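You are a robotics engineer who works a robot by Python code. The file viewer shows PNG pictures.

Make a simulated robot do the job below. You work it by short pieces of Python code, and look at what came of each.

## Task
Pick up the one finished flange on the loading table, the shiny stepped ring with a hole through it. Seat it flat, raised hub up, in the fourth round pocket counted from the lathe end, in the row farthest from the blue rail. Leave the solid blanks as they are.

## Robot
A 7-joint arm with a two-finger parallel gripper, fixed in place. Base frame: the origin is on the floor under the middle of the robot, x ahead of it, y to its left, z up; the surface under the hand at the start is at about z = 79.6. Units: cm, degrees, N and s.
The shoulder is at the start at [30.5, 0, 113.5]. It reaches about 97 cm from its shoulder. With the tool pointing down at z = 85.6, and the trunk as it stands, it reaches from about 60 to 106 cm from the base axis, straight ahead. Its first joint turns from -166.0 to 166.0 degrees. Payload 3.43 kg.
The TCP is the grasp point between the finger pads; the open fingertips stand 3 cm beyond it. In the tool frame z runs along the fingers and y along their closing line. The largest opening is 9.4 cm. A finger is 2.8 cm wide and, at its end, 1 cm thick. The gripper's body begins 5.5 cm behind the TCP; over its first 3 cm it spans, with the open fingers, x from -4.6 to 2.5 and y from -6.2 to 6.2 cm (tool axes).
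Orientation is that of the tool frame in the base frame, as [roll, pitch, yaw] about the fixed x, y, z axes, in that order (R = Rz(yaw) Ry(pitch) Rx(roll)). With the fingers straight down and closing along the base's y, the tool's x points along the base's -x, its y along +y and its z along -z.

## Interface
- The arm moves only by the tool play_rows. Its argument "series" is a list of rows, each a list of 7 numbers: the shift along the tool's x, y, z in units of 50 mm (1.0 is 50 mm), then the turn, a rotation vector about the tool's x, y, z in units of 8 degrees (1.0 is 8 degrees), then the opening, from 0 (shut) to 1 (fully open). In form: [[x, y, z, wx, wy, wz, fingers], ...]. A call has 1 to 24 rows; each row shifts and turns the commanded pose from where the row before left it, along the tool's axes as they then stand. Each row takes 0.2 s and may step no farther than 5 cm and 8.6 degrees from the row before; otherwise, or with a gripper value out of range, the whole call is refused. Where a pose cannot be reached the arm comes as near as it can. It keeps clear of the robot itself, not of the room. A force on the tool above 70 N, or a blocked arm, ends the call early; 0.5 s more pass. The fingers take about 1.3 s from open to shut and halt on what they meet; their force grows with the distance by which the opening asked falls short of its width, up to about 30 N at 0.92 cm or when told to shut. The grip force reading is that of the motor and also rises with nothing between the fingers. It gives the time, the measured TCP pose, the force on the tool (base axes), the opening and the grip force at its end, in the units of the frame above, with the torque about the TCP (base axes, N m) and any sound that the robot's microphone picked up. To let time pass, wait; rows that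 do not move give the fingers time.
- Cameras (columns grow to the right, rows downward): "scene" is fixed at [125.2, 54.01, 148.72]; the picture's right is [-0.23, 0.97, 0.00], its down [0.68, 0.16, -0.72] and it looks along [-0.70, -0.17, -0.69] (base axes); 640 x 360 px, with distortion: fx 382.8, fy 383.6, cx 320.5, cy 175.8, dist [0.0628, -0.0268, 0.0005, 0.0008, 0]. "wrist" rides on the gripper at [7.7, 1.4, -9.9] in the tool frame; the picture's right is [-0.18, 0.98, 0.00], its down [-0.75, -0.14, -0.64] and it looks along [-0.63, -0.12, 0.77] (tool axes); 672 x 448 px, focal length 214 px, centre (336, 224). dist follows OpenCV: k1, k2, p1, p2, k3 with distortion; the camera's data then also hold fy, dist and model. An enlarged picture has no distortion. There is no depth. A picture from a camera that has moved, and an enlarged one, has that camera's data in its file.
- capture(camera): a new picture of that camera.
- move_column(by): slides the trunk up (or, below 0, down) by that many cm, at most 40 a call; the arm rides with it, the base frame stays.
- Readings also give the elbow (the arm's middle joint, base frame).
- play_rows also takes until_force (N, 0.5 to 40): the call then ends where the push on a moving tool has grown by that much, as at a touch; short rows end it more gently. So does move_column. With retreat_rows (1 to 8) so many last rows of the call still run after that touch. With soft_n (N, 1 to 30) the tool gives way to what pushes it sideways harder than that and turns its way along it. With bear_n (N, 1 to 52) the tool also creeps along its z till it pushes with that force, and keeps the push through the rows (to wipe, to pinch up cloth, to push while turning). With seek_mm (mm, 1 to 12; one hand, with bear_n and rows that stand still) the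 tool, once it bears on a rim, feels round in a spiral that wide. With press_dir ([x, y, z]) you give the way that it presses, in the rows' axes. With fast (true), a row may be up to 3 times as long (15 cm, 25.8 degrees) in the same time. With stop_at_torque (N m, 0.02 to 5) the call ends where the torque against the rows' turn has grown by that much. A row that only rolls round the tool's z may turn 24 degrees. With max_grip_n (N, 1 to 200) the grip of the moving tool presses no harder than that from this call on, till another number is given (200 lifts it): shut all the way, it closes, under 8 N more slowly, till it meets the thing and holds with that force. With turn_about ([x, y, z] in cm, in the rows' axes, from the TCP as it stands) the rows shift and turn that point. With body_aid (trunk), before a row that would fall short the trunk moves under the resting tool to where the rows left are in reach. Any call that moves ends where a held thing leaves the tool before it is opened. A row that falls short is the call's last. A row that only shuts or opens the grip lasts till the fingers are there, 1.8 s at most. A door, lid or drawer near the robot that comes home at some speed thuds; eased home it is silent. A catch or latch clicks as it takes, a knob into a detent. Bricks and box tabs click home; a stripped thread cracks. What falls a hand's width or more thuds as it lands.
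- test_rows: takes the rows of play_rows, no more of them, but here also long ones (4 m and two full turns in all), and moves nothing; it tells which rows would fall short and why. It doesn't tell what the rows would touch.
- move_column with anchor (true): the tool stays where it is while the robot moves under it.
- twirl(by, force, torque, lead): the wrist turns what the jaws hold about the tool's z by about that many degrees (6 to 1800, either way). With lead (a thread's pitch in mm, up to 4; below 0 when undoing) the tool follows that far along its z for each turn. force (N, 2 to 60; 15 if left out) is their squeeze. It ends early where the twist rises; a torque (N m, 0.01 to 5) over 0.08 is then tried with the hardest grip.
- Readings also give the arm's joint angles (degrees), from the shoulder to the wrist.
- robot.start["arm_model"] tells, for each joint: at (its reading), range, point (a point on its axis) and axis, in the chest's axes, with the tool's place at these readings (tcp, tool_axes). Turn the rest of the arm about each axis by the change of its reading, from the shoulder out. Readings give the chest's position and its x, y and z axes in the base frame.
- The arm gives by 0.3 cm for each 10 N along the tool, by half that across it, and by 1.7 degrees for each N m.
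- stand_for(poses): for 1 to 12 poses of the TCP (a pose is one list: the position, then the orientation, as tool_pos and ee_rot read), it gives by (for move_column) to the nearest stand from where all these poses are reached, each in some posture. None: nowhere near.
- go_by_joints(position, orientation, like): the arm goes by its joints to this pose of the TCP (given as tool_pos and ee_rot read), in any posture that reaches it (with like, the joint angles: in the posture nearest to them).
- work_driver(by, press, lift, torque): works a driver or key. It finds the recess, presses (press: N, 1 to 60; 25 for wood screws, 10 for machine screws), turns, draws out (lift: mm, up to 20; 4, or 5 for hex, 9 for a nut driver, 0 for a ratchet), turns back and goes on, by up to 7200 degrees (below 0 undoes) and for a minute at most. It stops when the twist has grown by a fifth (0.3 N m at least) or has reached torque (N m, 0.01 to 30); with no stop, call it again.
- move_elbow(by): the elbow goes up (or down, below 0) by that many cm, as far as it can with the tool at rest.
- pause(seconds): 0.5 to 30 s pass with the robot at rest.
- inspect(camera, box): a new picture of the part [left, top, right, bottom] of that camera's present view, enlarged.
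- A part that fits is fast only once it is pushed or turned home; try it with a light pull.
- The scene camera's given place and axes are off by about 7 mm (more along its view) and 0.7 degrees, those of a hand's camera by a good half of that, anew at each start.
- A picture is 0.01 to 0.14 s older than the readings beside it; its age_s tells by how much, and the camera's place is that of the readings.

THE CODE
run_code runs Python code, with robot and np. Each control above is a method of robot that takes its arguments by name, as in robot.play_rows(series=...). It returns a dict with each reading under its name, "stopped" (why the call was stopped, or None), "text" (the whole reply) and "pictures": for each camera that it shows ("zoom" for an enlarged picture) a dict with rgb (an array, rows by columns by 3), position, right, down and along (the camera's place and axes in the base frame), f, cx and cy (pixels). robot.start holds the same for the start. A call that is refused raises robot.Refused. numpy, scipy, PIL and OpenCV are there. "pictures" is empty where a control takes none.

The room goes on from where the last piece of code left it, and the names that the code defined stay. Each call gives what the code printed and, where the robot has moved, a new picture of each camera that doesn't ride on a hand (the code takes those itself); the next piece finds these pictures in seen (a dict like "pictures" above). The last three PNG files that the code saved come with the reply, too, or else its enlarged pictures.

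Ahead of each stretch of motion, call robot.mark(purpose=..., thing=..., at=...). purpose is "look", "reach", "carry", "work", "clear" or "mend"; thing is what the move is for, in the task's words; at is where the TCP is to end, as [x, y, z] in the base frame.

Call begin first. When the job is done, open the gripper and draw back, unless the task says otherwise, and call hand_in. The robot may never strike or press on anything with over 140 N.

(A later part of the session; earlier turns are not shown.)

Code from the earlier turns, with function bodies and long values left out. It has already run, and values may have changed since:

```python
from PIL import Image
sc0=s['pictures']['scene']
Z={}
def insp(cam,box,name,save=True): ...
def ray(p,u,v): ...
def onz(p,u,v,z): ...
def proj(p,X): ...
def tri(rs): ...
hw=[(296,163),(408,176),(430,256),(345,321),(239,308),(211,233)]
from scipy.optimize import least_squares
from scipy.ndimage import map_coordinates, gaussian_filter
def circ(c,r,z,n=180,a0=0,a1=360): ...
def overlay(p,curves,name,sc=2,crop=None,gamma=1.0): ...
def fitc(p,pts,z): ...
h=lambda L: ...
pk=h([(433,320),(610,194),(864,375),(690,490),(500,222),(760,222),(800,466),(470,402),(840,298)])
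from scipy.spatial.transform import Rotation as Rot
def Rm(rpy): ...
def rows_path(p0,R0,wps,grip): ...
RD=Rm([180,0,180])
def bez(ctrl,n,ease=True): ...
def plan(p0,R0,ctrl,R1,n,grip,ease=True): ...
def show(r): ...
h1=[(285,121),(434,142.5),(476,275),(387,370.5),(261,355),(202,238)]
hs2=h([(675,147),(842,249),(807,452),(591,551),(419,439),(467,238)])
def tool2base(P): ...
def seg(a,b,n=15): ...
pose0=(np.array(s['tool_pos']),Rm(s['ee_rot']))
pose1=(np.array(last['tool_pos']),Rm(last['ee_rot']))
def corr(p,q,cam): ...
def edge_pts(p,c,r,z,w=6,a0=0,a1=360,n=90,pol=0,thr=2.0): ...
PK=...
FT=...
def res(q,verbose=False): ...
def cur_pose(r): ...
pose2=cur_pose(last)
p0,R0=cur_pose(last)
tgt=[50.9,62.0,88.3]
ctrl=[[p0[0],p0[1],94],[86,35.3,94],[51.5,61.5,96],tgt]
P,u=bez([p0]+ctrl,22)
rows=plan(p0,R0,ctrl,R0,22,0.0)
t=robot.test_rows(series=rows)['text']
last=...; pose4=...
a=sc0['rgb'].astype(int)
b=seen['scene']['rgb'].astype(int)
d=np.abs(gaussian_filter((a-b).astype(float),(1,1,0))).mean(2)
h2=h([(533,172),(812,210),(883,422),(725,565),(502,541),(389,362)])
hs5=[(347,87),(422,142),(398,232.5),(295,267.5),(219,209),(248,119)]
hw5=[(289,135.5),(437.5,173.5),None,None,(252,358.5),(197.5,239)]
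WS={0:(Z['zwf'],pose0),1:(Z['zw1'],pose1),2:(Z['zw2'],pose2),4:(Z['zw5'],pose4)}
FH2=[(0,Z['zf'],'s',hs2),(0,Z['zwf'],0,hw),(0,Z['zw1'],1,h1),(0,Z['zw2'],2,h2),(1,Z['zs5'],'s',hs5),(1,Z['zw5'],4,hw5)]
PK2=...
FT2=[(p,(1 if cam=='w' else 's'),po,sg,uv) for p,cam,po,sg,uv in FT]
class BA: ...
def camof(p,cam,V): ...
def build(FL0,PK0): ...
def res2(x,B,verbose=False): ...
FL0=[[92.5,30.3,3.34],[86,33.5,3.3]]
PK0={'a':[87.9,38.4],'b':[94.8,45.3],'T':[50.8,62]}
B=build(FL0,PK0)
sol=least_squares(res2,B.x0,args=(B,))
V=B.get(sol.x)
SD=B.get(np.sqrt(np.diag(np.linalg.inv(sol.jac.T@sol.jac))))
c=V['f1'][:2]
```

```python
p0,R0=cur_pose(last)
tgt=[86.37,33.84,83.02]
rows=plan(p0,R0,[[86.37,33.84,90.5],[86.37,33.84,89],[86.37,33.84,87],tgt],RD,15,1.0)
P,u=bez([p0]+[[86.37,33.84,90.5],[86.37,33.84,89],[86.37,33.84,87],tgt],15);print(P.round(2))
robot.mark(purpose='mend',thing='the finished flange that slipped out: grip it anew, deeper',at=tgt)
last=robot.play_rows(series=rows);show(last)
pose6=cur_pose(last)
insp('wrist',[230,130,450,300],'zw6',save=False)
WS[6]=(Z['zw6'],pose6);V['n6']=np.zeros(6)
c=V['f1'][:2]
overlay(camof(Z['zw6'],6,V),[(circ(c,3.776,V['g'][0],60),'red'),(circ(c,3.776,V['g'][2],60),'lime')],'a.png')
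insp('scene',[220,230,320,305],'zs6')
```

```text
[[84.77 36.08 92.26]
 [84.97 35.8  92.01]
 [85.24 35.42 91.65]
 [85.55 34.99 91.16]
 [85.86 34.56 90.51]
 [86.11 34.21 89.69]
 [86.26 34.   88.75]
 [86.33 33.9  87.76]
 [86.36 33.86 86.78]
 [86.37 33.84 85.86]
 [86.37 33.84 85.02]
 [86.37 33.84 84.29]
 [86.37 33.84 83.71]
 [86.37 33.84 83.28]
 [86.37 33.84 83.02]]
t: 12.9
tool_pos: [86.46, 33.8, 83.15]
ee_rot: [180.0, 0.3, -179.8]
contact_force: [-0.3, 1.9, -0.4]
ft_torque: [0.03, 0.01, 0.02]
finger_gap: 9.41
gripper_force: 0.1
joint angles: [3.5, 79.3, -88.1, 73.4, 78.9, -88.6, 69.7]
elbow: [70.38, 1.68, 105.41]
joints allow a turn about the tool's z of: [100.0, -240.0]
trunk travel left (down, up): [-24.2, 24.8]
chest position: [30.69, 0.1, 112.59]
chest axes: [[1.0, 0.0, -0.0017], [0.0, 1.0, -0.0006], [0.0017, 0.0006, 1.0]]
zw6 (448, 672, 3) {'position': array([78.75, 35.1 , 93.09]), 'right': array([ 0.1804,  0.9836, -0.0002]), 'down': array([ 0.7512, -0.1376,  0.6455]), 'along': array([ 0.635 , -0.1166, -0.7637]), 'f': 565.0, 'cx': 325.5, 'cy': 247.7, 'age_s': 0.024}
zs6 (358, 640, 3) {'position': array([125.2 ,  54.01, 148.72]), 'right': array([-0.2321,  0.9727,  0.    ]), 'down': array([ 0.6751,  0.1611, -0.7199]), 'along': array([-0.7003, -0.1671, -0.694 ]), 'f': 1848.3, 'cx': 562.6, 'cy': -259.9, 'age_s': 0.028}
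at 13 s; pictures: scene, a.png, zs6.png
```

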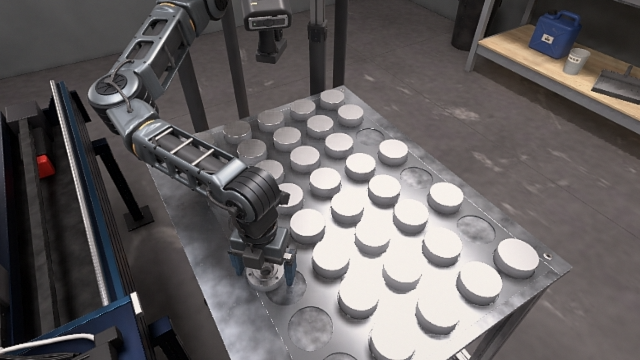

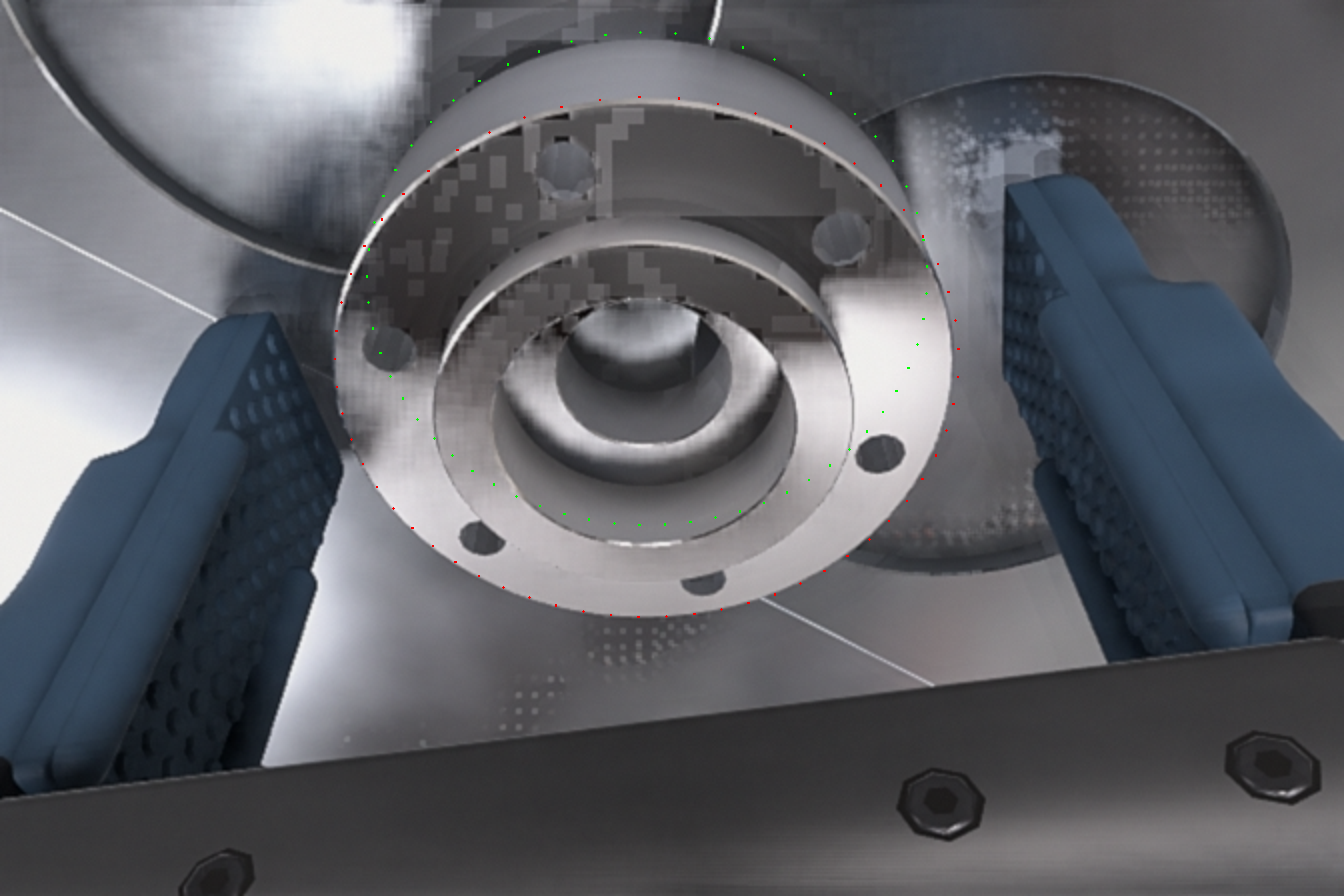

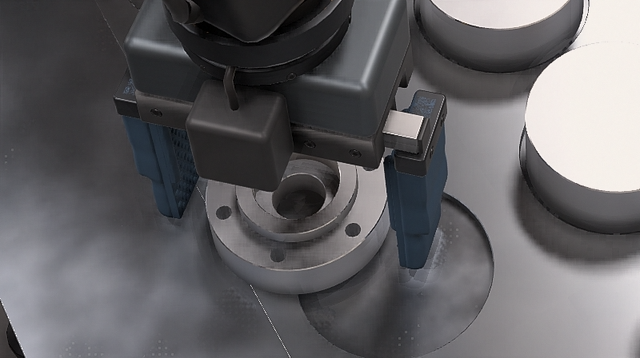

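```python
last=robot.play_rows(series=[[0,0,0.035,0,0,0,0.0],[0,0,0,0,0,0,0.0],[0,0,0,0,0,0,0.0]]);show(last)
pose7=cur_pose(last)
insp('wrist',[230,130,450,300],'zw7',save=False)
if 7.1<last['finger_gap']<7.7:
    robot.mark(purpose='mend',thing='the finished flange: lift a little to see that the new grip holds',at=[86.4,33.8,84.5])
    last=robot.play_rows(series=[[0,0,-z/5,0,0,0,0.0] for z in (0.2,0.4,0.5,0.4,0,0,0)]);show(last)
    pose8=cur_pose(last)
    insp('wrist',[230,130,450,300],'zw8',save=False)
    Image.fromarray(np.vstack([Z['zw7']['rgb'],Z['zw8']['rgb']])).save('a.png')
    insp('scene',[220,230,320,305],'zs8')
```

```text
t: 14.4
tool_pos: [86.33, 33.8, 82.98]
ee_rot: [-179.7, 0.2, 179.8]
contact_force: [0.4, 1.9, 2.8]
mean force: [0.27, -0.37, 2.23]
ft_torque: [-0.11, 0.03, -0.01]
finger_gap: 7.49
gripper_force: 30.6
joint angles: [3.2, 79.2, -88.1, 73.1, 78.8, -88.8, 69.9]
elbow: [70.45, 1.71, 105.51]
joints allow a turn about the tool's z of: [100.0, -240.0]
trunk travel left (down, up): [-24.2, 24.8]
chest position: [30.68, 0.11, 112.59]
chest axes: [[1.0, 0.0, -0.0017], [0.0, 1.0, -0.0006], [0.0017, 0.0006, 1.0]]
zw7 (448, 672, 3) {'position': array([78.62, 35.2 , 92.99]), 'right': array([ 0.185 ,  0.9827, -0.0052]), 'down': array([ 0.751 , -0.138 ,  0.6457]), 'along': array([ 0.6339, -0.1234, -0.7636]), 'f': 565.0, 'cx': 325.5, 'cy': 247.7, 'age_s': 0.031}
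t: 15.9
tool_pos: [86.42, 33.77, 84.33]
ee_rot: [-179.7, 0.3, 179.8]
contact_force: [0.0, 0.4, -2.5]
mean force: [-0.27, -0.27, -1.61]
ft_torque: [-0.01, -0.02, -0.03]
finger_gap: 7.49
gripper_force: 29.7
joint angles: [3.4, 81.0, -88.1, 73.7, 80.4, -89.4, 70.3]
elbow: [70.43, 1.44, 106.33]
joints allow a turn about the tool's z of: [100.0, -240.0]
trunk travel left (down, up): [-24.2, 24.8]
chest position: [30.63, 0.13, 112.34]
chest axes: [[1.0, 0.0, -0.0018], [0.0, 1.0, -0.0006], [0.0018, 0.0006, 1.0]]
zw8 (448, 672, 3) {'position': array([78.76, 35.16, 94.51]), 'right': array([ 0.1853,  0.9827, -0.0037]), 'down': array([ 0.7498, -0.1389,  0.647 ]), 'along': array([ 0.6353, -0.1226, -0.7625]), 'f': 565.0, 'cx': 325.5, 'cy': 247.7, 'age_s': 0.038}
zs8 (358, 640, 3) {'position': array([125.2 ,  54.01, 148.72]), 'right': array([-0.2321,  0.9727,  0.    ]), 'down': array([ 0.6751,  0.1611, -0.7199]), 'along': array([-0.7003, -0.1671, -0.694 ]), 'f': 1848.3, 'cx': 562.6, 'cy': -259.9, 'age_s': 0.041}
at 16 s; pictures: scene, a.png, zs8.png
```

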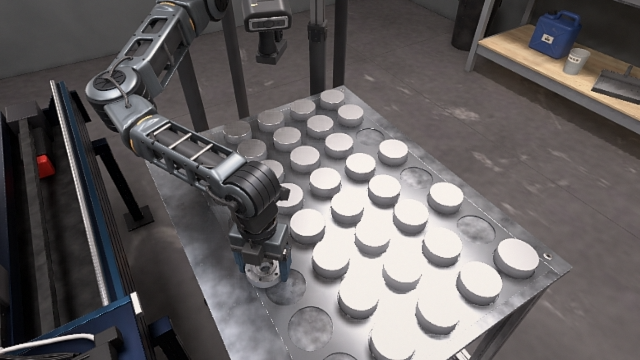

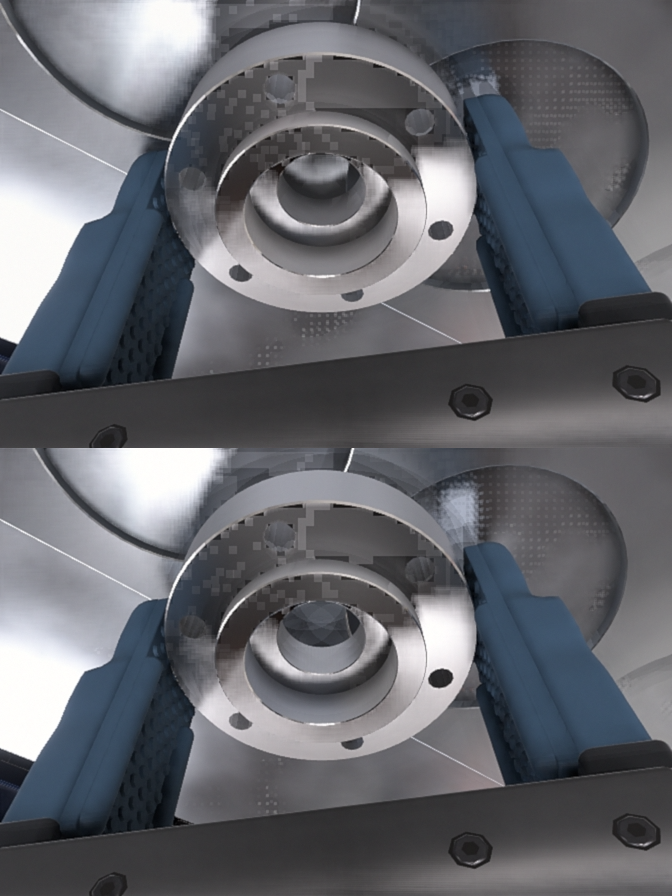

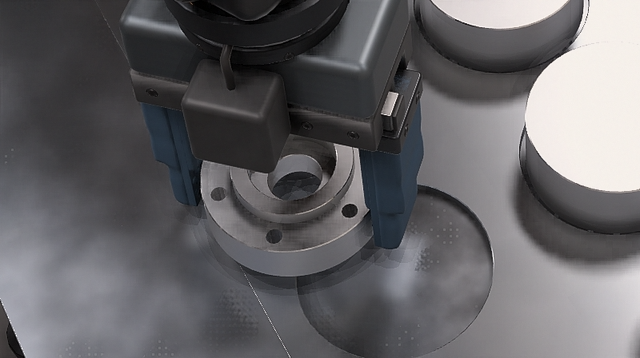

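```python
p0,R0=cur_pose(last)
tgt=[50.78,61.96,87.3]
ctrl=[[p0[0],p0[1],91.5],[83,36.5,88.5],[54,59.4,89],[50.78,61.96,90.5],tgt]
P,u=bez([p0]+ctrl,24)
e1=(V['pb']-V['pa']);e2=(V['pT']-(V['pa']-e1))/4
print(e1,e2)
blanks=np.array([V['pa']+i*e1+j*e2 for i in range(-5,3) for j in range(1,5) if not (j==4 and i in(-1,1,-3))])
for x in P: print(x.round(1),'gap to nearest blank',(np.linalg.norm(blanks-x[:2],axis=1).min()-7.7).round(1),'over tops',round(x[2]-3.35-82.8,1))
rows=plan(p0,R0,ctrl,R0,24,0.0)
t=robot.test_rows(series=rows)['text'];print(t)
```

```text
[6.88358602 6.89202575] [-7.55989437  7.61742101]
[86.4 33.8 85. ] gap to nearest blank 5.9 over tops -1.2
[86.3 33.9 86. ] gap to nearest blank 5.8 over tops -0.2
[85.8 34.2 87.1] gap to nearest blank 5.3 over tops 0.9
[84.8 35.  88. ] gap to nearest blank 4.2 over tops 1.8
[83.5 36.1 88.5] gap to nearest blank 2.7 over tops 2.4
[81.8 37.4 88.8] gap to nearest blank 0.9 over tops 2.7
[80.  38.8 89. ] gap to nearest blank -1.1 over tops 2.8
[78.1 40.4 89.1] gap to nearest blank -2.9 over tops 3.0
[76.  42.  89.2] gap to nearest blank -3.8 over tops 3.0
[73.8 43.8 89.2] gap to nearest blank -3.0 over tops 3.1
[71.6 45.5 89.2] gap to nearest blank -1.9 over tops 3.1
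[69.3 47.3 89.3] gap to nearest blank -4.3 over tops 3.1
[67.  49.1 89.3] gap to nearest blank -5.1 over tops 3.1
[64.8 50.9 89.3] gap to nearest blank -3.4 over tops 3.1
[62.6 52.6 89.3] gap to nearest blank -3.1 over tops 3.1
[60.5 54.3 89.3] gap to nearest blank -5.6 over tops 3.1
[58.5 55.8 89.3] gap to nearest blank -6.2 over tops 3.1
[56.7 57.3 89.2] gap to nearest blank -4.4 over tops 3.1
[55.1 58.6 89.2] gap to nearest blank -2.4 over tops 3.0
[53.6 59.7 89.1] gap to nearest blank -0.6 over tops 2.9
[52.4 60.7 88.9] gap to nearest blank 1.0 over tops 2.8
[51.4 61.4 88.6] gap to nearest blank 2.0 over tops 2.4
[50.9 61.9 88. ] gap to nearest blank 2.0 over tops 1.8
[50.8 62.  87.3] gap to nearest blank 2.0 over tops 1.2
every row is in reach
at 16 s; pictures: scene
```

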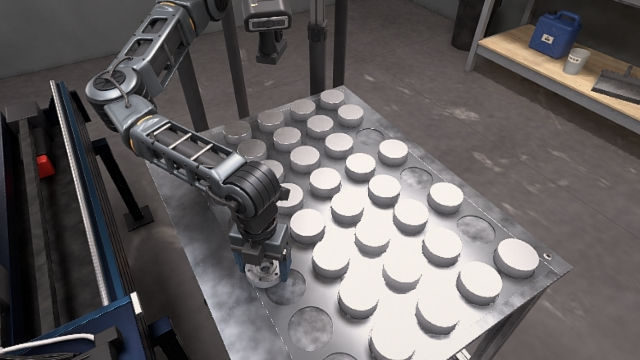

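```python
pc=camof(Z['zp'],'s',V)
tp=h([(19,425),(200,300),(440,465),(260,598),(80,545),(350,342),(60,345),(400,550)])
zs=np.arange(81.5,84.1,.25);cs=[fitc(pc,tp,z)[0] for z in zs]
dd=[np.linalg.norm(c[:2]-(V['pT']-e2)) for c in cs];zb=zs[np.argmin(dd)];print('blank top',zb,cs[np.argmin(dd)],min(dd))
if zb<83.4:
    robot.mark(purpose='carry',thing='the finished flange, to the fourth pocket from the lathe end in the row farthest from the blue rail',at=[50.78,61.96,82.7])
    last=robot.play_rows(series=rows);show(last)
    pose9=cur_pose(last)
    w9=robot.capture(camera='wrist')['pictures']['wrist']
    Image.fromarray(w9['rgb']).resize((1344,896),Image.LANCZOS).save('w9.png')
    insp('wrist',[230,90,450,260],'zw9')
    insp('scene',[376,130,466,210],'zs9')
```

```text
blank top 82.5 [58.432 54.366  3.778] 0.09047434184231408
t: 21.1
tool_pos: [50.7, 61.89, 87.44]
ee_rot: [-180.0, 0.2, 179.9]
contact_force: [0.5, -1.1, -1.5]
ft_torque: [-0.01, -0.01, 0.0]
finger_gap: 7.49
gripper_force: 29.2
joint angles: [-36.9, 81.3, -86.0, 75.1, 80.3, -91.6, 111.7]
elbow: [60.05, 27.01, 107.83]
joints allow a turn about the tool's z of: [60.0, -20.0]
trunk travel left (down, up): [-24.8, 24.2]
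chest position: [30.6, 0.18, 113.55]
chest axes: [[1.0, 0.0, -0.0015], [0.0, 1.0, -0.0013], [0.0015, 0.0013, 1.0]]
zw9 (448, 672, 3) {'position': array([42.95, 63.27, 97.39]), 'right': array([ 0.1848,  0.9827, -0.0004]), 'down': array([ 0.7521, -0.1413,  0.6437]), 'along': array([ 0.6326, -0.1192, -0.7653]), 'f': 565.0, 'cx': 325.5, 'cy': 353.1, 'age_s': 0.028}
zs9 (358, 640, 3) {'position': array([125.2 ,  54.01, 148.72]), 'right': array([-0.2321,  0.9727,  0.    ]), 'down': array([ 0.6751,  0.1611, -0.7199]), 'along': array([-0.7003, -0.1671, -0.694 ]), 'f': 1721.3, 'cx': -128.7, 'cy': 205.0, 'age_s': 0.031}
at 21 s; pictures: scene, w9.png, zw9.png, zs9.png
```

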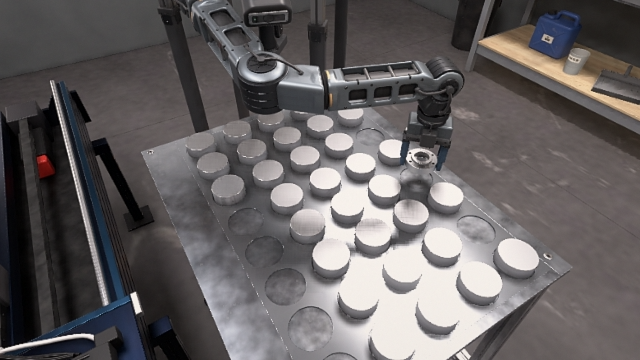

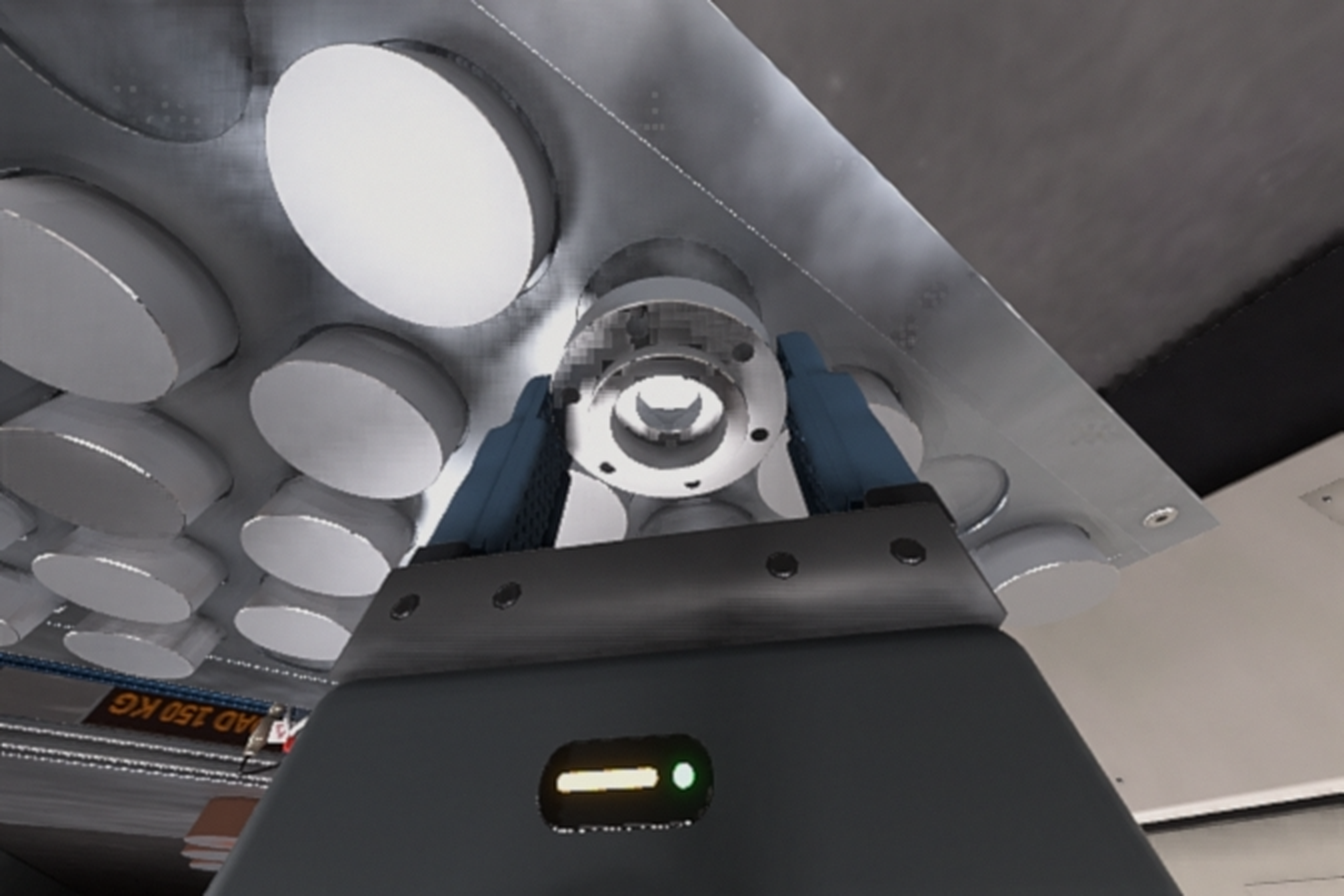

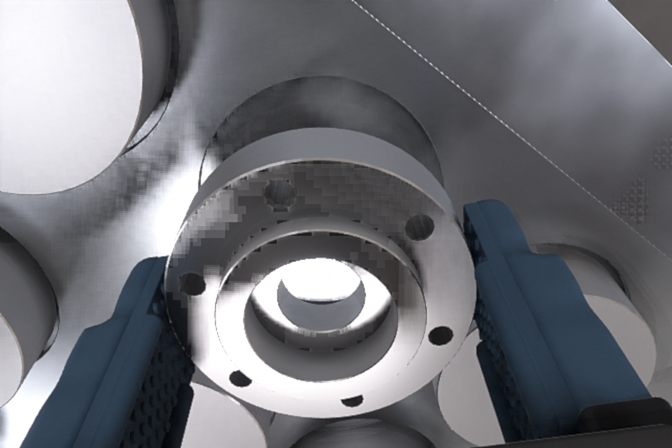

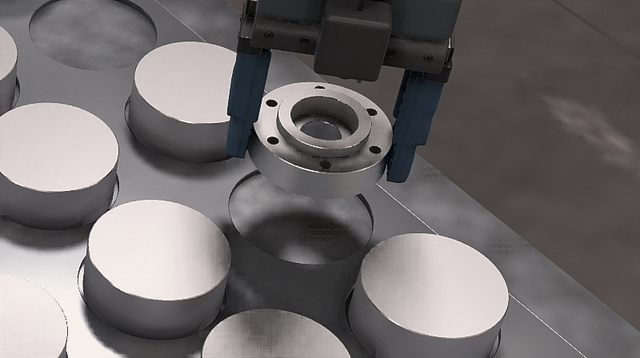

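```python
WS[9]=(Z['zw9'],pose9);V['n9']=np.zeros(6)
insp('wrist',[280,105,390,178],'zw9p',save=False)
insp('scene',[392,138,452,196],'zs9f',save=False)
pw=camof(Z['zw9p'],9,V);ps=camof(Z['zs9f'],'s',V)
zt=V['g'][2]
E=edge_pts(pw,V['pT'],4.08,zt,w=12,a0=115,a1=250,n=40,thr=1.0)
print('wrist pocket',fitc(pw,E,zt),len(E))
h9=[(279.5,193),(419,228),(441,335.5),None,(240,378),(191.5,284)]
pw9=camof(Z['zw9'],9,V)
for z in (85.9,86.1,86.3): print(z,fitc(pw9,[x for x in h9 if x],z))
PE=np.array([onz(pw,u,v,zt) for u,v in E])
overlay(pw,[(circ(V['pT'],4.08,zt,90),'yellow'),(PE,'red')],'a.png')
overlay(ps,[(circ(V['pT'],4.08,zt,90),'yellow'),(circ(pose9[0],3.776,86.1,90),'red')],'b.png')
```

```text
zw9p (448, 672, 3) {'position': array([42.95, 63.27, 97.39]), 'right': array([ 0.1848,  0.9827, -0.0004]), 'down': array([ 0.7521, -0.1413,  0.6437]), 'along': array([ 0.6326, -0.1192, -0.7653]), 'f': 1309.7, 'cx': 342.1, 'cy': 728.0, 'age_s': 0.028}
zs9f (358, 640, 3) {'position': array([125.2 ,  54.01, 148.72]), 'right': array([-0.2321,  0.9727,  0.    ]), 'down': array([ 0.6751,  0.1611, -0.7199]), 'along': array([-0.7003, -0.1671, -0.694 ]), 'f': 2377.1, 'cx': -306.5, 'cy': 233.4, 'age_s': 0.031}
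wrist pocket (array([50.944, 61.886,  4.121]), np.float64(0.012)) 21
85.9 (array([50.724, 61.87 ,  3.182]), np.float64(0.014))
86.1 (array([50.585, 61.898,  3.126]), np.float64(0.014))
86.3 (array([50.445, 61.925,  3.071]), np.float64(0.014))
at 21 s; pictures: a.png, b.png
```

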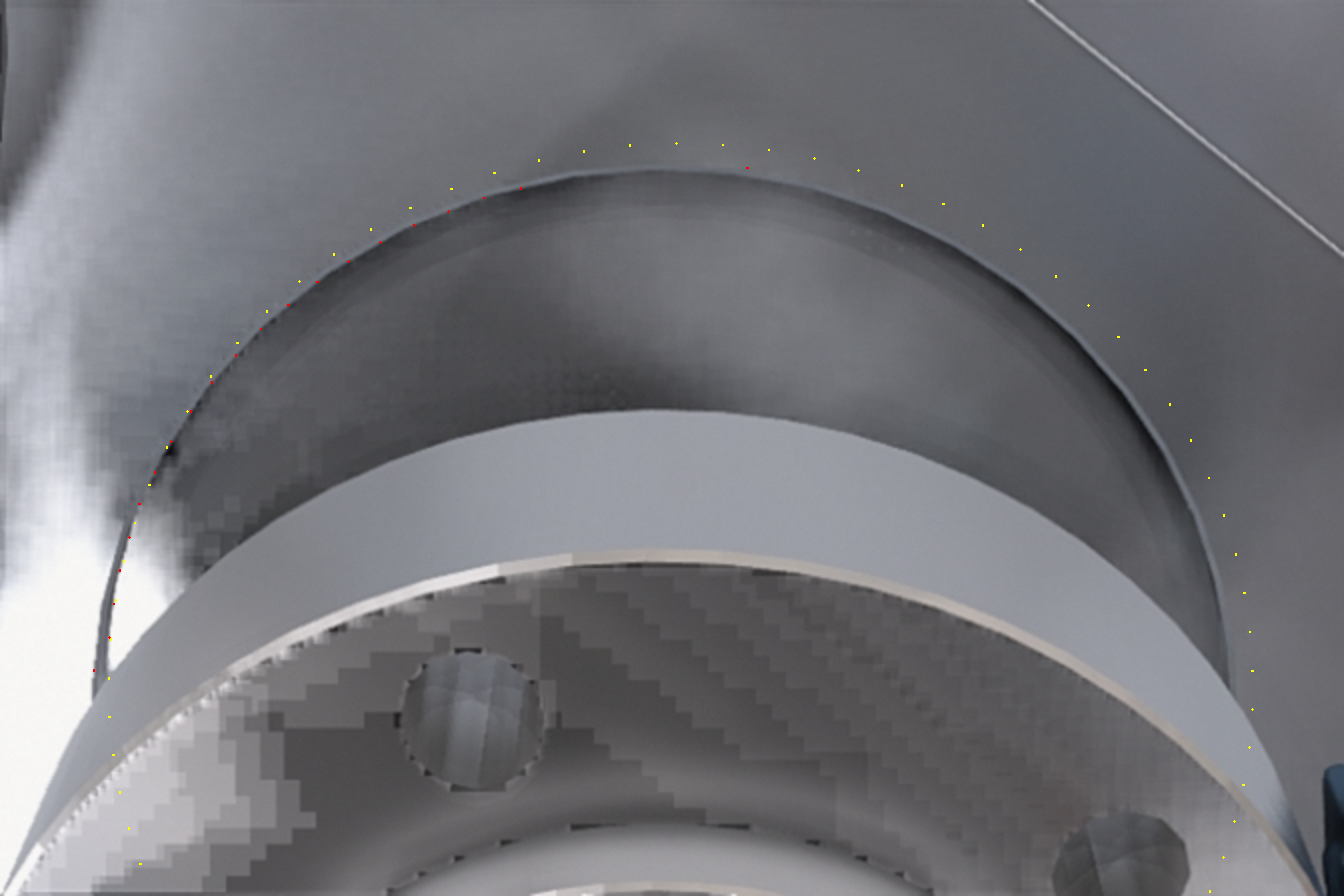

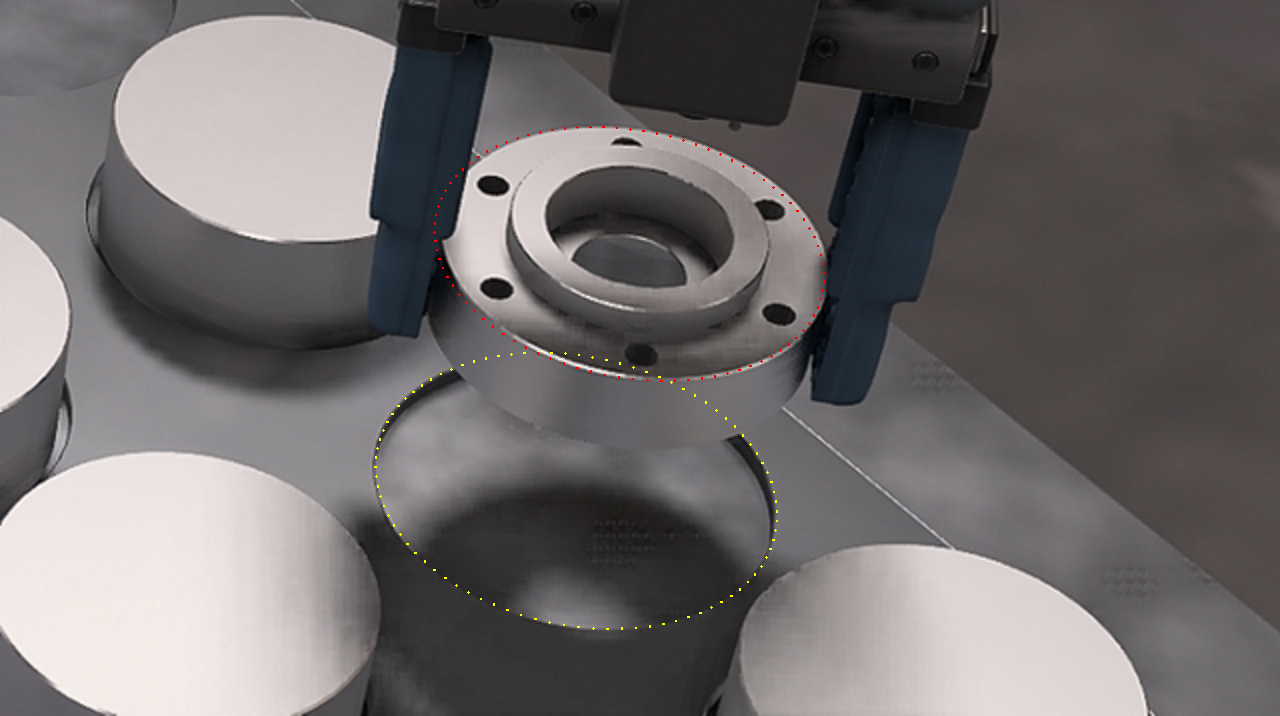

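```python
rimw=h([(96,670),(112,570),(170,450),(262,325),(410,226),(570,176),(660,169),(800,184),(900,216),(1020,288),(1130,400),(1195,510),(1228,660)])
hs9=[None,None]+h([(779,314),(641,354),(496,288),(493,185)])
PK2['T']=[(Z['zp'],'s',[p for i,p in enumerate(pk) if i!=5]),(Z['zw9p'],9,rimw)]
B=build(FL0,PK0);B.add('h',[50.6,61.9,86.1,3.23])
def res3(x,B,verbose=False):
    out=list(res2(x,B,verbose));W=B.get(x)
    fx,fy,fz,ph=W['h'];rb=W['g'][1];a=ph-np.radians(60)*np.arange(6)
    H=np.stack([fx+rb*np.cos(a),fy+rb*np.sin(a),np.full(6,fz)],1)
    for p,cam,pts in [(Z['zs9f'],'s',hs9),(Z['zw9'],9,h9)]:
        pc=camof(p,cam,W);D=np.linalg.norm(H.mean(0)-pc['position'])
        ok=[j for j in range(6) if pts[j] is not None]
        e=(proj(pc,H[ok])-np.array([pts[j] for j in ok]))*D/p['f']
        if verbose: print('held',cam,e.mean(0).round(3),e.std().round(3))
        out+=list(e.ravel()/.04)
    return np.array(out)
sol=least_squares(res3,B.x0,args=(B,));res3(sol.x,B,True)
V=B.get(sol.x);Cv=np.linalg.inv(sol.jac.T@sol.jac);SD=B.get(np.sqrt(np.diag(Cv)))
for k in V: print(k,V[k].round(2),SD[k].round(2))
off=V['pT']-V['h'][:2];print('offset',off,'drop to plate',V['h'][2]-V['g'][0])
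```

```text
holes 0 s [0.002 0.006] 0.008
holes 0 0 [0.    0.001] 0.02
holes 0 1 [-0.003 -0.007] 0.011
holes 0 2 [-0.002  0.002] 0.012
holes 1 s [ 0.005 -0.002] 0.008
holes 1 4 [-0.006  0.008] 0.012
tip 1 [-0.02  0.01]
tip 1 [-0.02 -0.04]
tip 1 [ 0.04 -0.02]
tip 1 [0.02 0.06]
tip s [-0.05 -0.11]
tip s [0.07 0.  ]
tip s [ 0.07 -0.03]
tip s [-0.03 -0.13]
pocket a 1 [-0.    0.02  0.02 -0.03 -0.01  0.02  0.02  0.05 -0.04  0.13]
pocket a s [-0.01  0.02 -0.01 -0.04 -0.03  0.12 -0.01 -0.02]
pocket a 4 [-0.02 -0.03 -0.04 -0.01 -0.03]
pocket b 1 [ 0.    0.    0.01 -0.08 -0.07 -0.06 -0.01]
pocket b s [ 0.01  0.   -0.01 -0.02  0.02  0.06 -0.    0.04]
pocket b 4 [ 0.05 -0.04 -0.    0.06]
pocket T s [ 0.02  0.04 -0.   -0.03 -0.04  0.02 -0.    0.01]
pocket T 9 [ 0.01  0.01 -0.04 -0.   -0.01 -0.   -0.    0.    0.01 -0.   -0.01  0.
 -0.03]
held s [-0.    -0.002] 0.008
held 9 [-0. -0.] 0.013
cs [ 0.33  0.12  0.63 -0.11  0.05  0.1 ] [0.23 0.26 0.15 0.18 0.15 0.1 ]
cw [ 0.14 -0.24 -0.18  0.29  0.2  -0.09] [0.05 0.08 0.09 0.13 0.13 0.14]
g [81.69  3.12 79.7   4.07  1.38  3.06] [0.11 0.01 0.11 0.01 0.03 0.11]
n0 [ 0.01  0.    0.    0.01 -0.01 -0.  ] [0.05 0.05 0.05 0.07 0.07 0.07]
n1 [-0.05 -0.01 -0.01  0.01  0.03 -0.04] [0.04 0.04 0.04 0.07 0.07 0.07]
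n2 [ 0.02 -0.03  0.01 -0.02 -0.01 -0.  ] [0.04 0.04 0.04 0.08 0.08 0.08]
n4 [-0.    0.02  0.02  0.01  0.01  0.03] [0.04 0.04 0.04 0.07 0.07 0.07]
n6 [ 0.  0.  0.  0.  0. -0.] [0.05 0.05 0.05 0.08 0.08 0.08]
n9 [-0.    0.01 -0.01  0.    0.01  0.  ] [0.05 0.05 0.05 0.08 0.08 0.08]
f0 [92.55 30.3   3.34] [0.05 0.04 0.  ]
f1 [86.36 33.83  3.23] [0.05 0.04 0.  ]
pa [87.9  38.37] [0.05 0.05]
pb [94.76 45.25] [0.06 0.06]
pT [50.87 61.84] [0.07 0.07]
h [50.58 61.9  86.07  3.23] [0.07 0.06 0.11 0.01]
offset [ 0.28533983 -0.06196963] drop to plate 4.376321755860658
at 21 s; pictures: none, as the robot has not moved
```

```python
p0,R0=cur_pose(last)
dz=np.cumsum([0.4,0.5,0.5,0.5,0.5,0.5,0.45,0.35,0.3,0.25,0.2,0.15,0.12,0.1,0.1,0.1,0.1])
fr=np.clip(dz/2.4,0,1)
wps=[(p0+np.r_[off*f,-d],R0) for f,d in zip(fr,dz)]
rows=rows_path(p0,R0,wps,0.0)
print(dz[-1],robot.test_rows(series=rows)['text'])
robot.mark(purpose='carry',thing='the finished flange: seat it in the fourth pocket of the far row',at=[*(p0[:2]+off).round(2),82.7])
last=robot.play_rows(series=rows,until_force=4);show(last)
pose10=cur_pose(last)
insp('wrist',[230,120,450,290],'zw10')
insp('scene',[390,148,446,200],'zs10',save=False)
ps=camof(Z['zs10'],'s',V)
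overlay(ps,[(circ(V['pT'],4.08,V['g'][2],60),'yellow'),(circ(V['pT'],3.776,V['g'][0]-0.4,60),'red')],'b.png',gamma=.7)
```

```text
5.119999999999999 every row is in reach
t: 24.4
tool_pos: [51.18, 61.83, 83.0]
ee_rot: [-180.0, 0.1, 179.9]
contact_force: [0.1, -1.8, -0.4]
ft_torque: [0.03, -0.02, -0.02]
finger_gap: 7.49
gripper_force: 29.9
joint angles: [-37.1, 77.6, -87.2, 73.2, 77.2, -89.1, 110.2]
elbow: [59.32, 26.95, 104.93]
joints allow a turn about the tool's z of: [20.0, -190.0]
trunk travel left (down, up): [-25.1, 23.9]
chest position: [30.59, 0.18, 113.55]
chest axes: [[1.0, 0.0, -0.0014], [0.0, 1.0, -0.0013], [0.0014, 0.0013, 1.0]]
stopped in row 14: the force on the tool changed by as much as was asked; the commanded pose now lies on the row's line, as far along as the tool got
zw10 (448, 672, 3) {'position': array([43.36, 63.31, 92.98]), 'right': array([0.1859, 0.9826, 0.0007]), 'down': array([ 0.7523, -0.1428,  0.6431]), 'along': array([ 0.632 , -0.119 , -0.7657]), 'f': 565.0, 'cx': 325.5, 'cy': 274.1, 'age_s': 0.022}
zs10 (358, 640, 3) {'position': array([125.2 ,  54.01, 148.72]), 'right': array([-0.2321,  0.9727,  0.    ]), 'down': array([ 0.6751,  0.1611, -0.7199]), 'along': array([-0.7003, -0.1671, -0.694 ]), 'f': 2647.1, 'cx': -350.6, 'cy': 191.5, 'age_s': 0.026}
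at 24 s; pictures: scene, zw10.png, b.png
```

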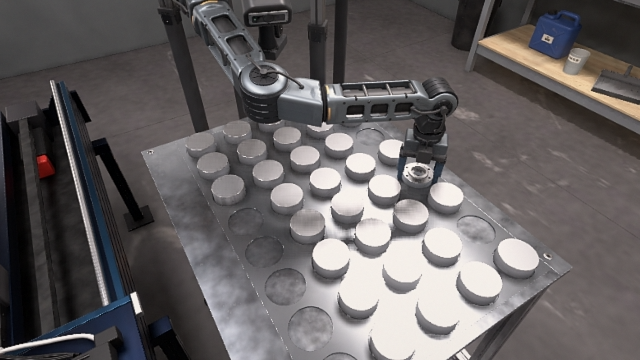

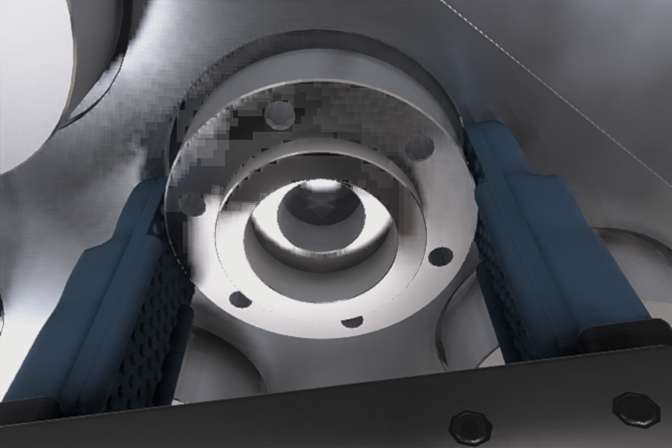

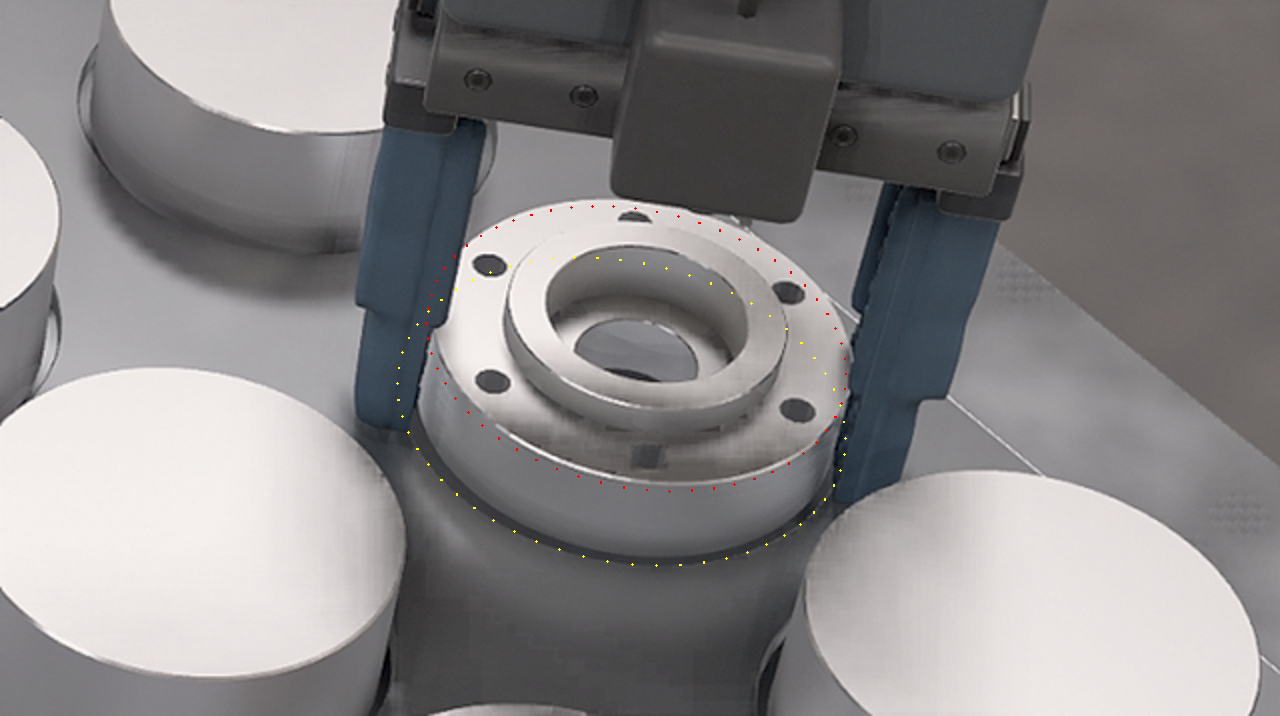

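```python
WS[10]=(Z['zw10'],pose10);V['n10']=np.zeros(6)
insp('wrist',[275,122,397,203],'zw10p',save=False)
h10=[(279.5,114.5),(419,149),(441,256.5),None,(240,299),(191.5,205)]
hs10=[None,None]+h([(797,410),(648,456),(492,381),(489,265)])
pw=camof(Z['zw10'],10,V)
for j in (2,4,5): print(tri([ray(pw,*h10[j]),ray(ps,*hs10[j])]))
fz=np.mean([tri([ray(pw,*h10[j]),ray(ps,*hs10[j])])[0][2] for j in (2,4,5)])
cw_=fitc(pw,[x for x in h10 if x],fz);cs_=fitc(ps,[x for x in hs10 if x],fz);print(fz,cw_,cs_,V['pT'])
pw=camof(Z['zw10p'],10,V)
overlay(pw,[(circ(V['pT'],4.07,V['g'][2],90),'yellow'),(circ(cw_[0],3.776,fz-2,90),'red')],'a.png',gamma=.7)
Image.fromarray((255*(Z['zs10']['rgb']/255.)**.6).astype(np.uint8)).crop((160,150,480,310)).resize((1280,640),Image.BICUBIC).save('b.png')
```

```text
zw10p (448, 672, 3) {'position': array([43.36, 63.31, 92.98]), 'right': array([0.1859, 0.9826, 0.0007]), 'down': array([ 0.7523, -0.1428,  0.6431]), 'along': array([ 0.632 , -0.119 , -0.7657]), 'f': 1180.9, 'cx': 336.0, 'cy': 562.8, 'age_s': 0.022}
(array([52.34221277, 64.73151168, 81.67234838]), [np.float64(0.01310003101151217), np.float64(0.01310003101150583)])
(array([52.82402402, 59.33493529, 81.65122067]), [np.float64(0.0042940040621696), np.float64(0.004294004062171071)])
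(array([49.72242193, 59.05027965, 81.65809357]), [np.float64(0.0011933763819820939), np.float64(0.001193376381993807)])
81.66055420578591 (array([51.035, 61.894,  3.125]), np.float64(0.014)) (array([51.034, 61.882,  3.119]), np.float64(0.002)) [50.8692357  61.84275597]
at 24 s; pictures: a.png, b.png
```

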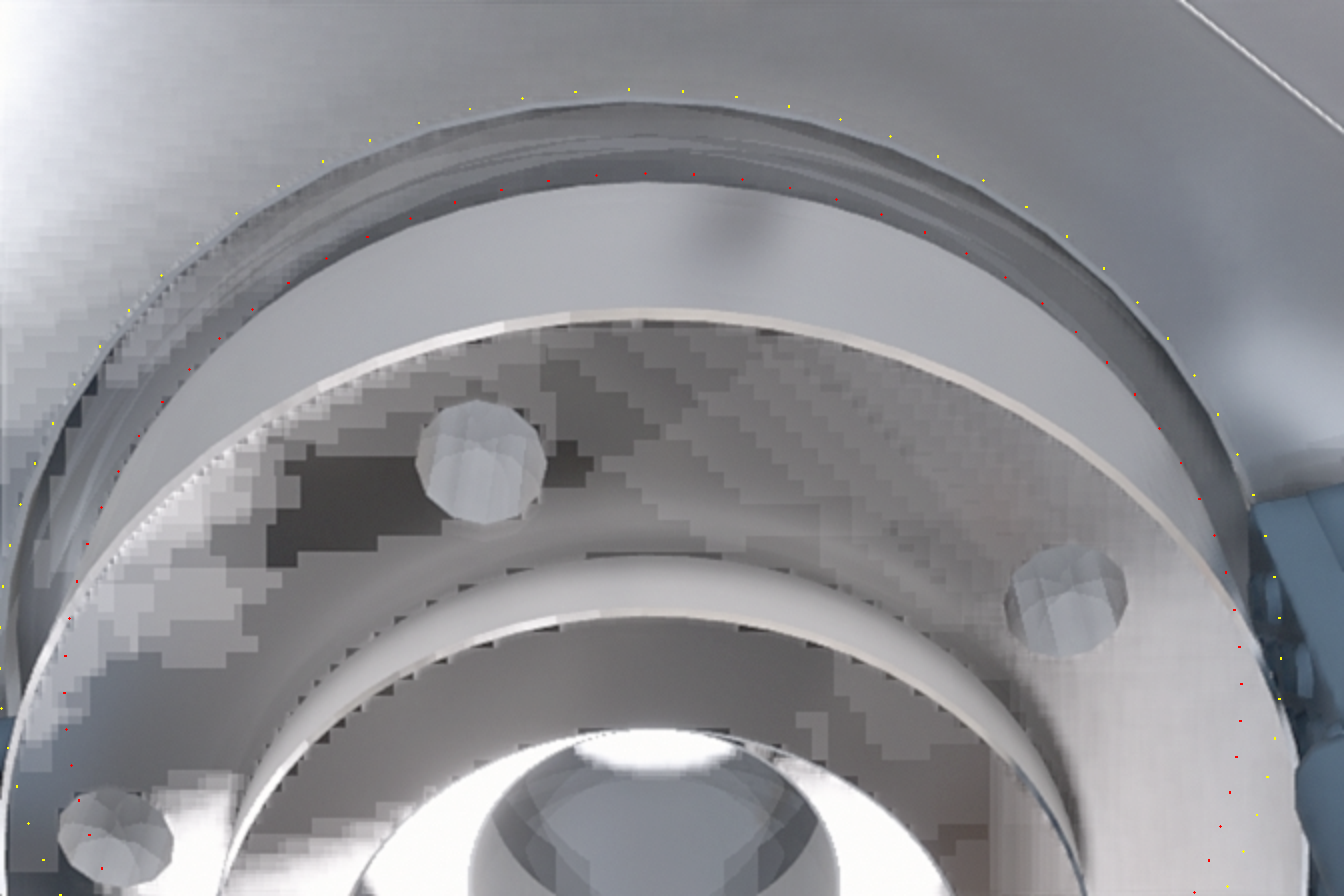

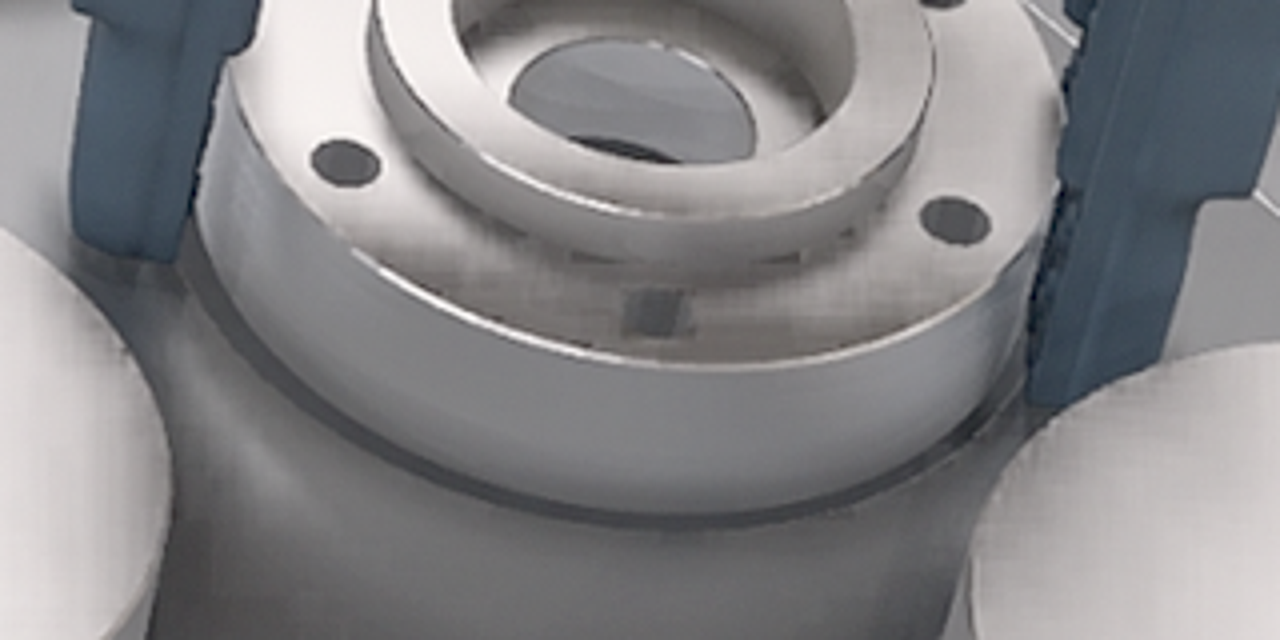

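```python
p0,R0=cur_pose(last)
o=np.array([-0.15,-0.03,0])
wps=[(p0+o,R0)]+[(p0+o-[0,0,d],R0) for d in (0.08,0.16,0.24,0.32,0.40,0.48,0.56,0.64)]
rows=rows_path(p0,R0,wps,0.0)
last=robot.play_rows(series=rows,until_force=5);show(last)
pose11=cur_pose(last)
insp('wrist',[230,120,450,290],'zw11',save=False)
insp('scene',[390,148,446,200],'zs11',save=False)
Image.fromarray(np.vstack([Z['zw10']['rgb'],Z['zw11']['rgb']])).save('a.png')
Image.fromarray(np.vstack([(255*(Z[k]['rgb'][90:310,160:480]/255.)**.6).astype(np.uint8) for k in('zs10','zs11')])).resize((960,1320),Image.BICUBIC).save('b.png')
```

```text
t: 25.9
tool_pos: [50.83, 61.88, 82.9]
ee_rot: [-180.0, 0.1, 179.9]
contact_force: [-0.5, -1.1, 0.2]
ft_torque: [0.04, 0.04, 0.0]
finger_gap: 7.49
gripper_force: 29.7
joint angles: [-37.1, 77.5, -87.1, 73.4, 77.0, -89.2, 110.5]
elbow: [59.59, 26.84, 105.12]
joints allow a turn about the tool's z of: [10.0, -190.0]
trunk travel left (down, up): [-25.1, 23.9]
chest position: [30.59, 0.17, 113.55]
chest axes: [[1.0, 0.0, -0.0014], [0.0, 1.0, -0.0012], [0.0014, 0.0012, 1.0]]
stopped in row 5: the force on the tool changed by as much as was asked; the commanded pose now lies on the row's line, as far along as the tool got
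zw11 (448, 672, 3) {'position': array([43.1 , 63.22, 92.97]), 'right': array([0.1859, 0.9826, 0.0006]), 'down': array([ 0.7513, -0.1426,  0.6444]), 'along': array([ 0.6333, -0.1193, -0.7646]), 'f': 565.0, 'cx': 325.5, 'cy': 274.1, 'age_s': 0.046}
zs11 (358, 640, 3) {'position': array([125.2 ,  54.01, 148.72]), 'right': array([-0.2321,  0.9727,  0.    ]), 'down': array([ 0.6751,  0.1611, -0.7199]), 'along': array([-0.7003, -0.1671, -0.694 ]), 'f': 2647.1, 'cx': -350.6, 'cy': 191.5, 'age_s': 0.049}
at 26 s; pictures: scene, a.png, b.png
```

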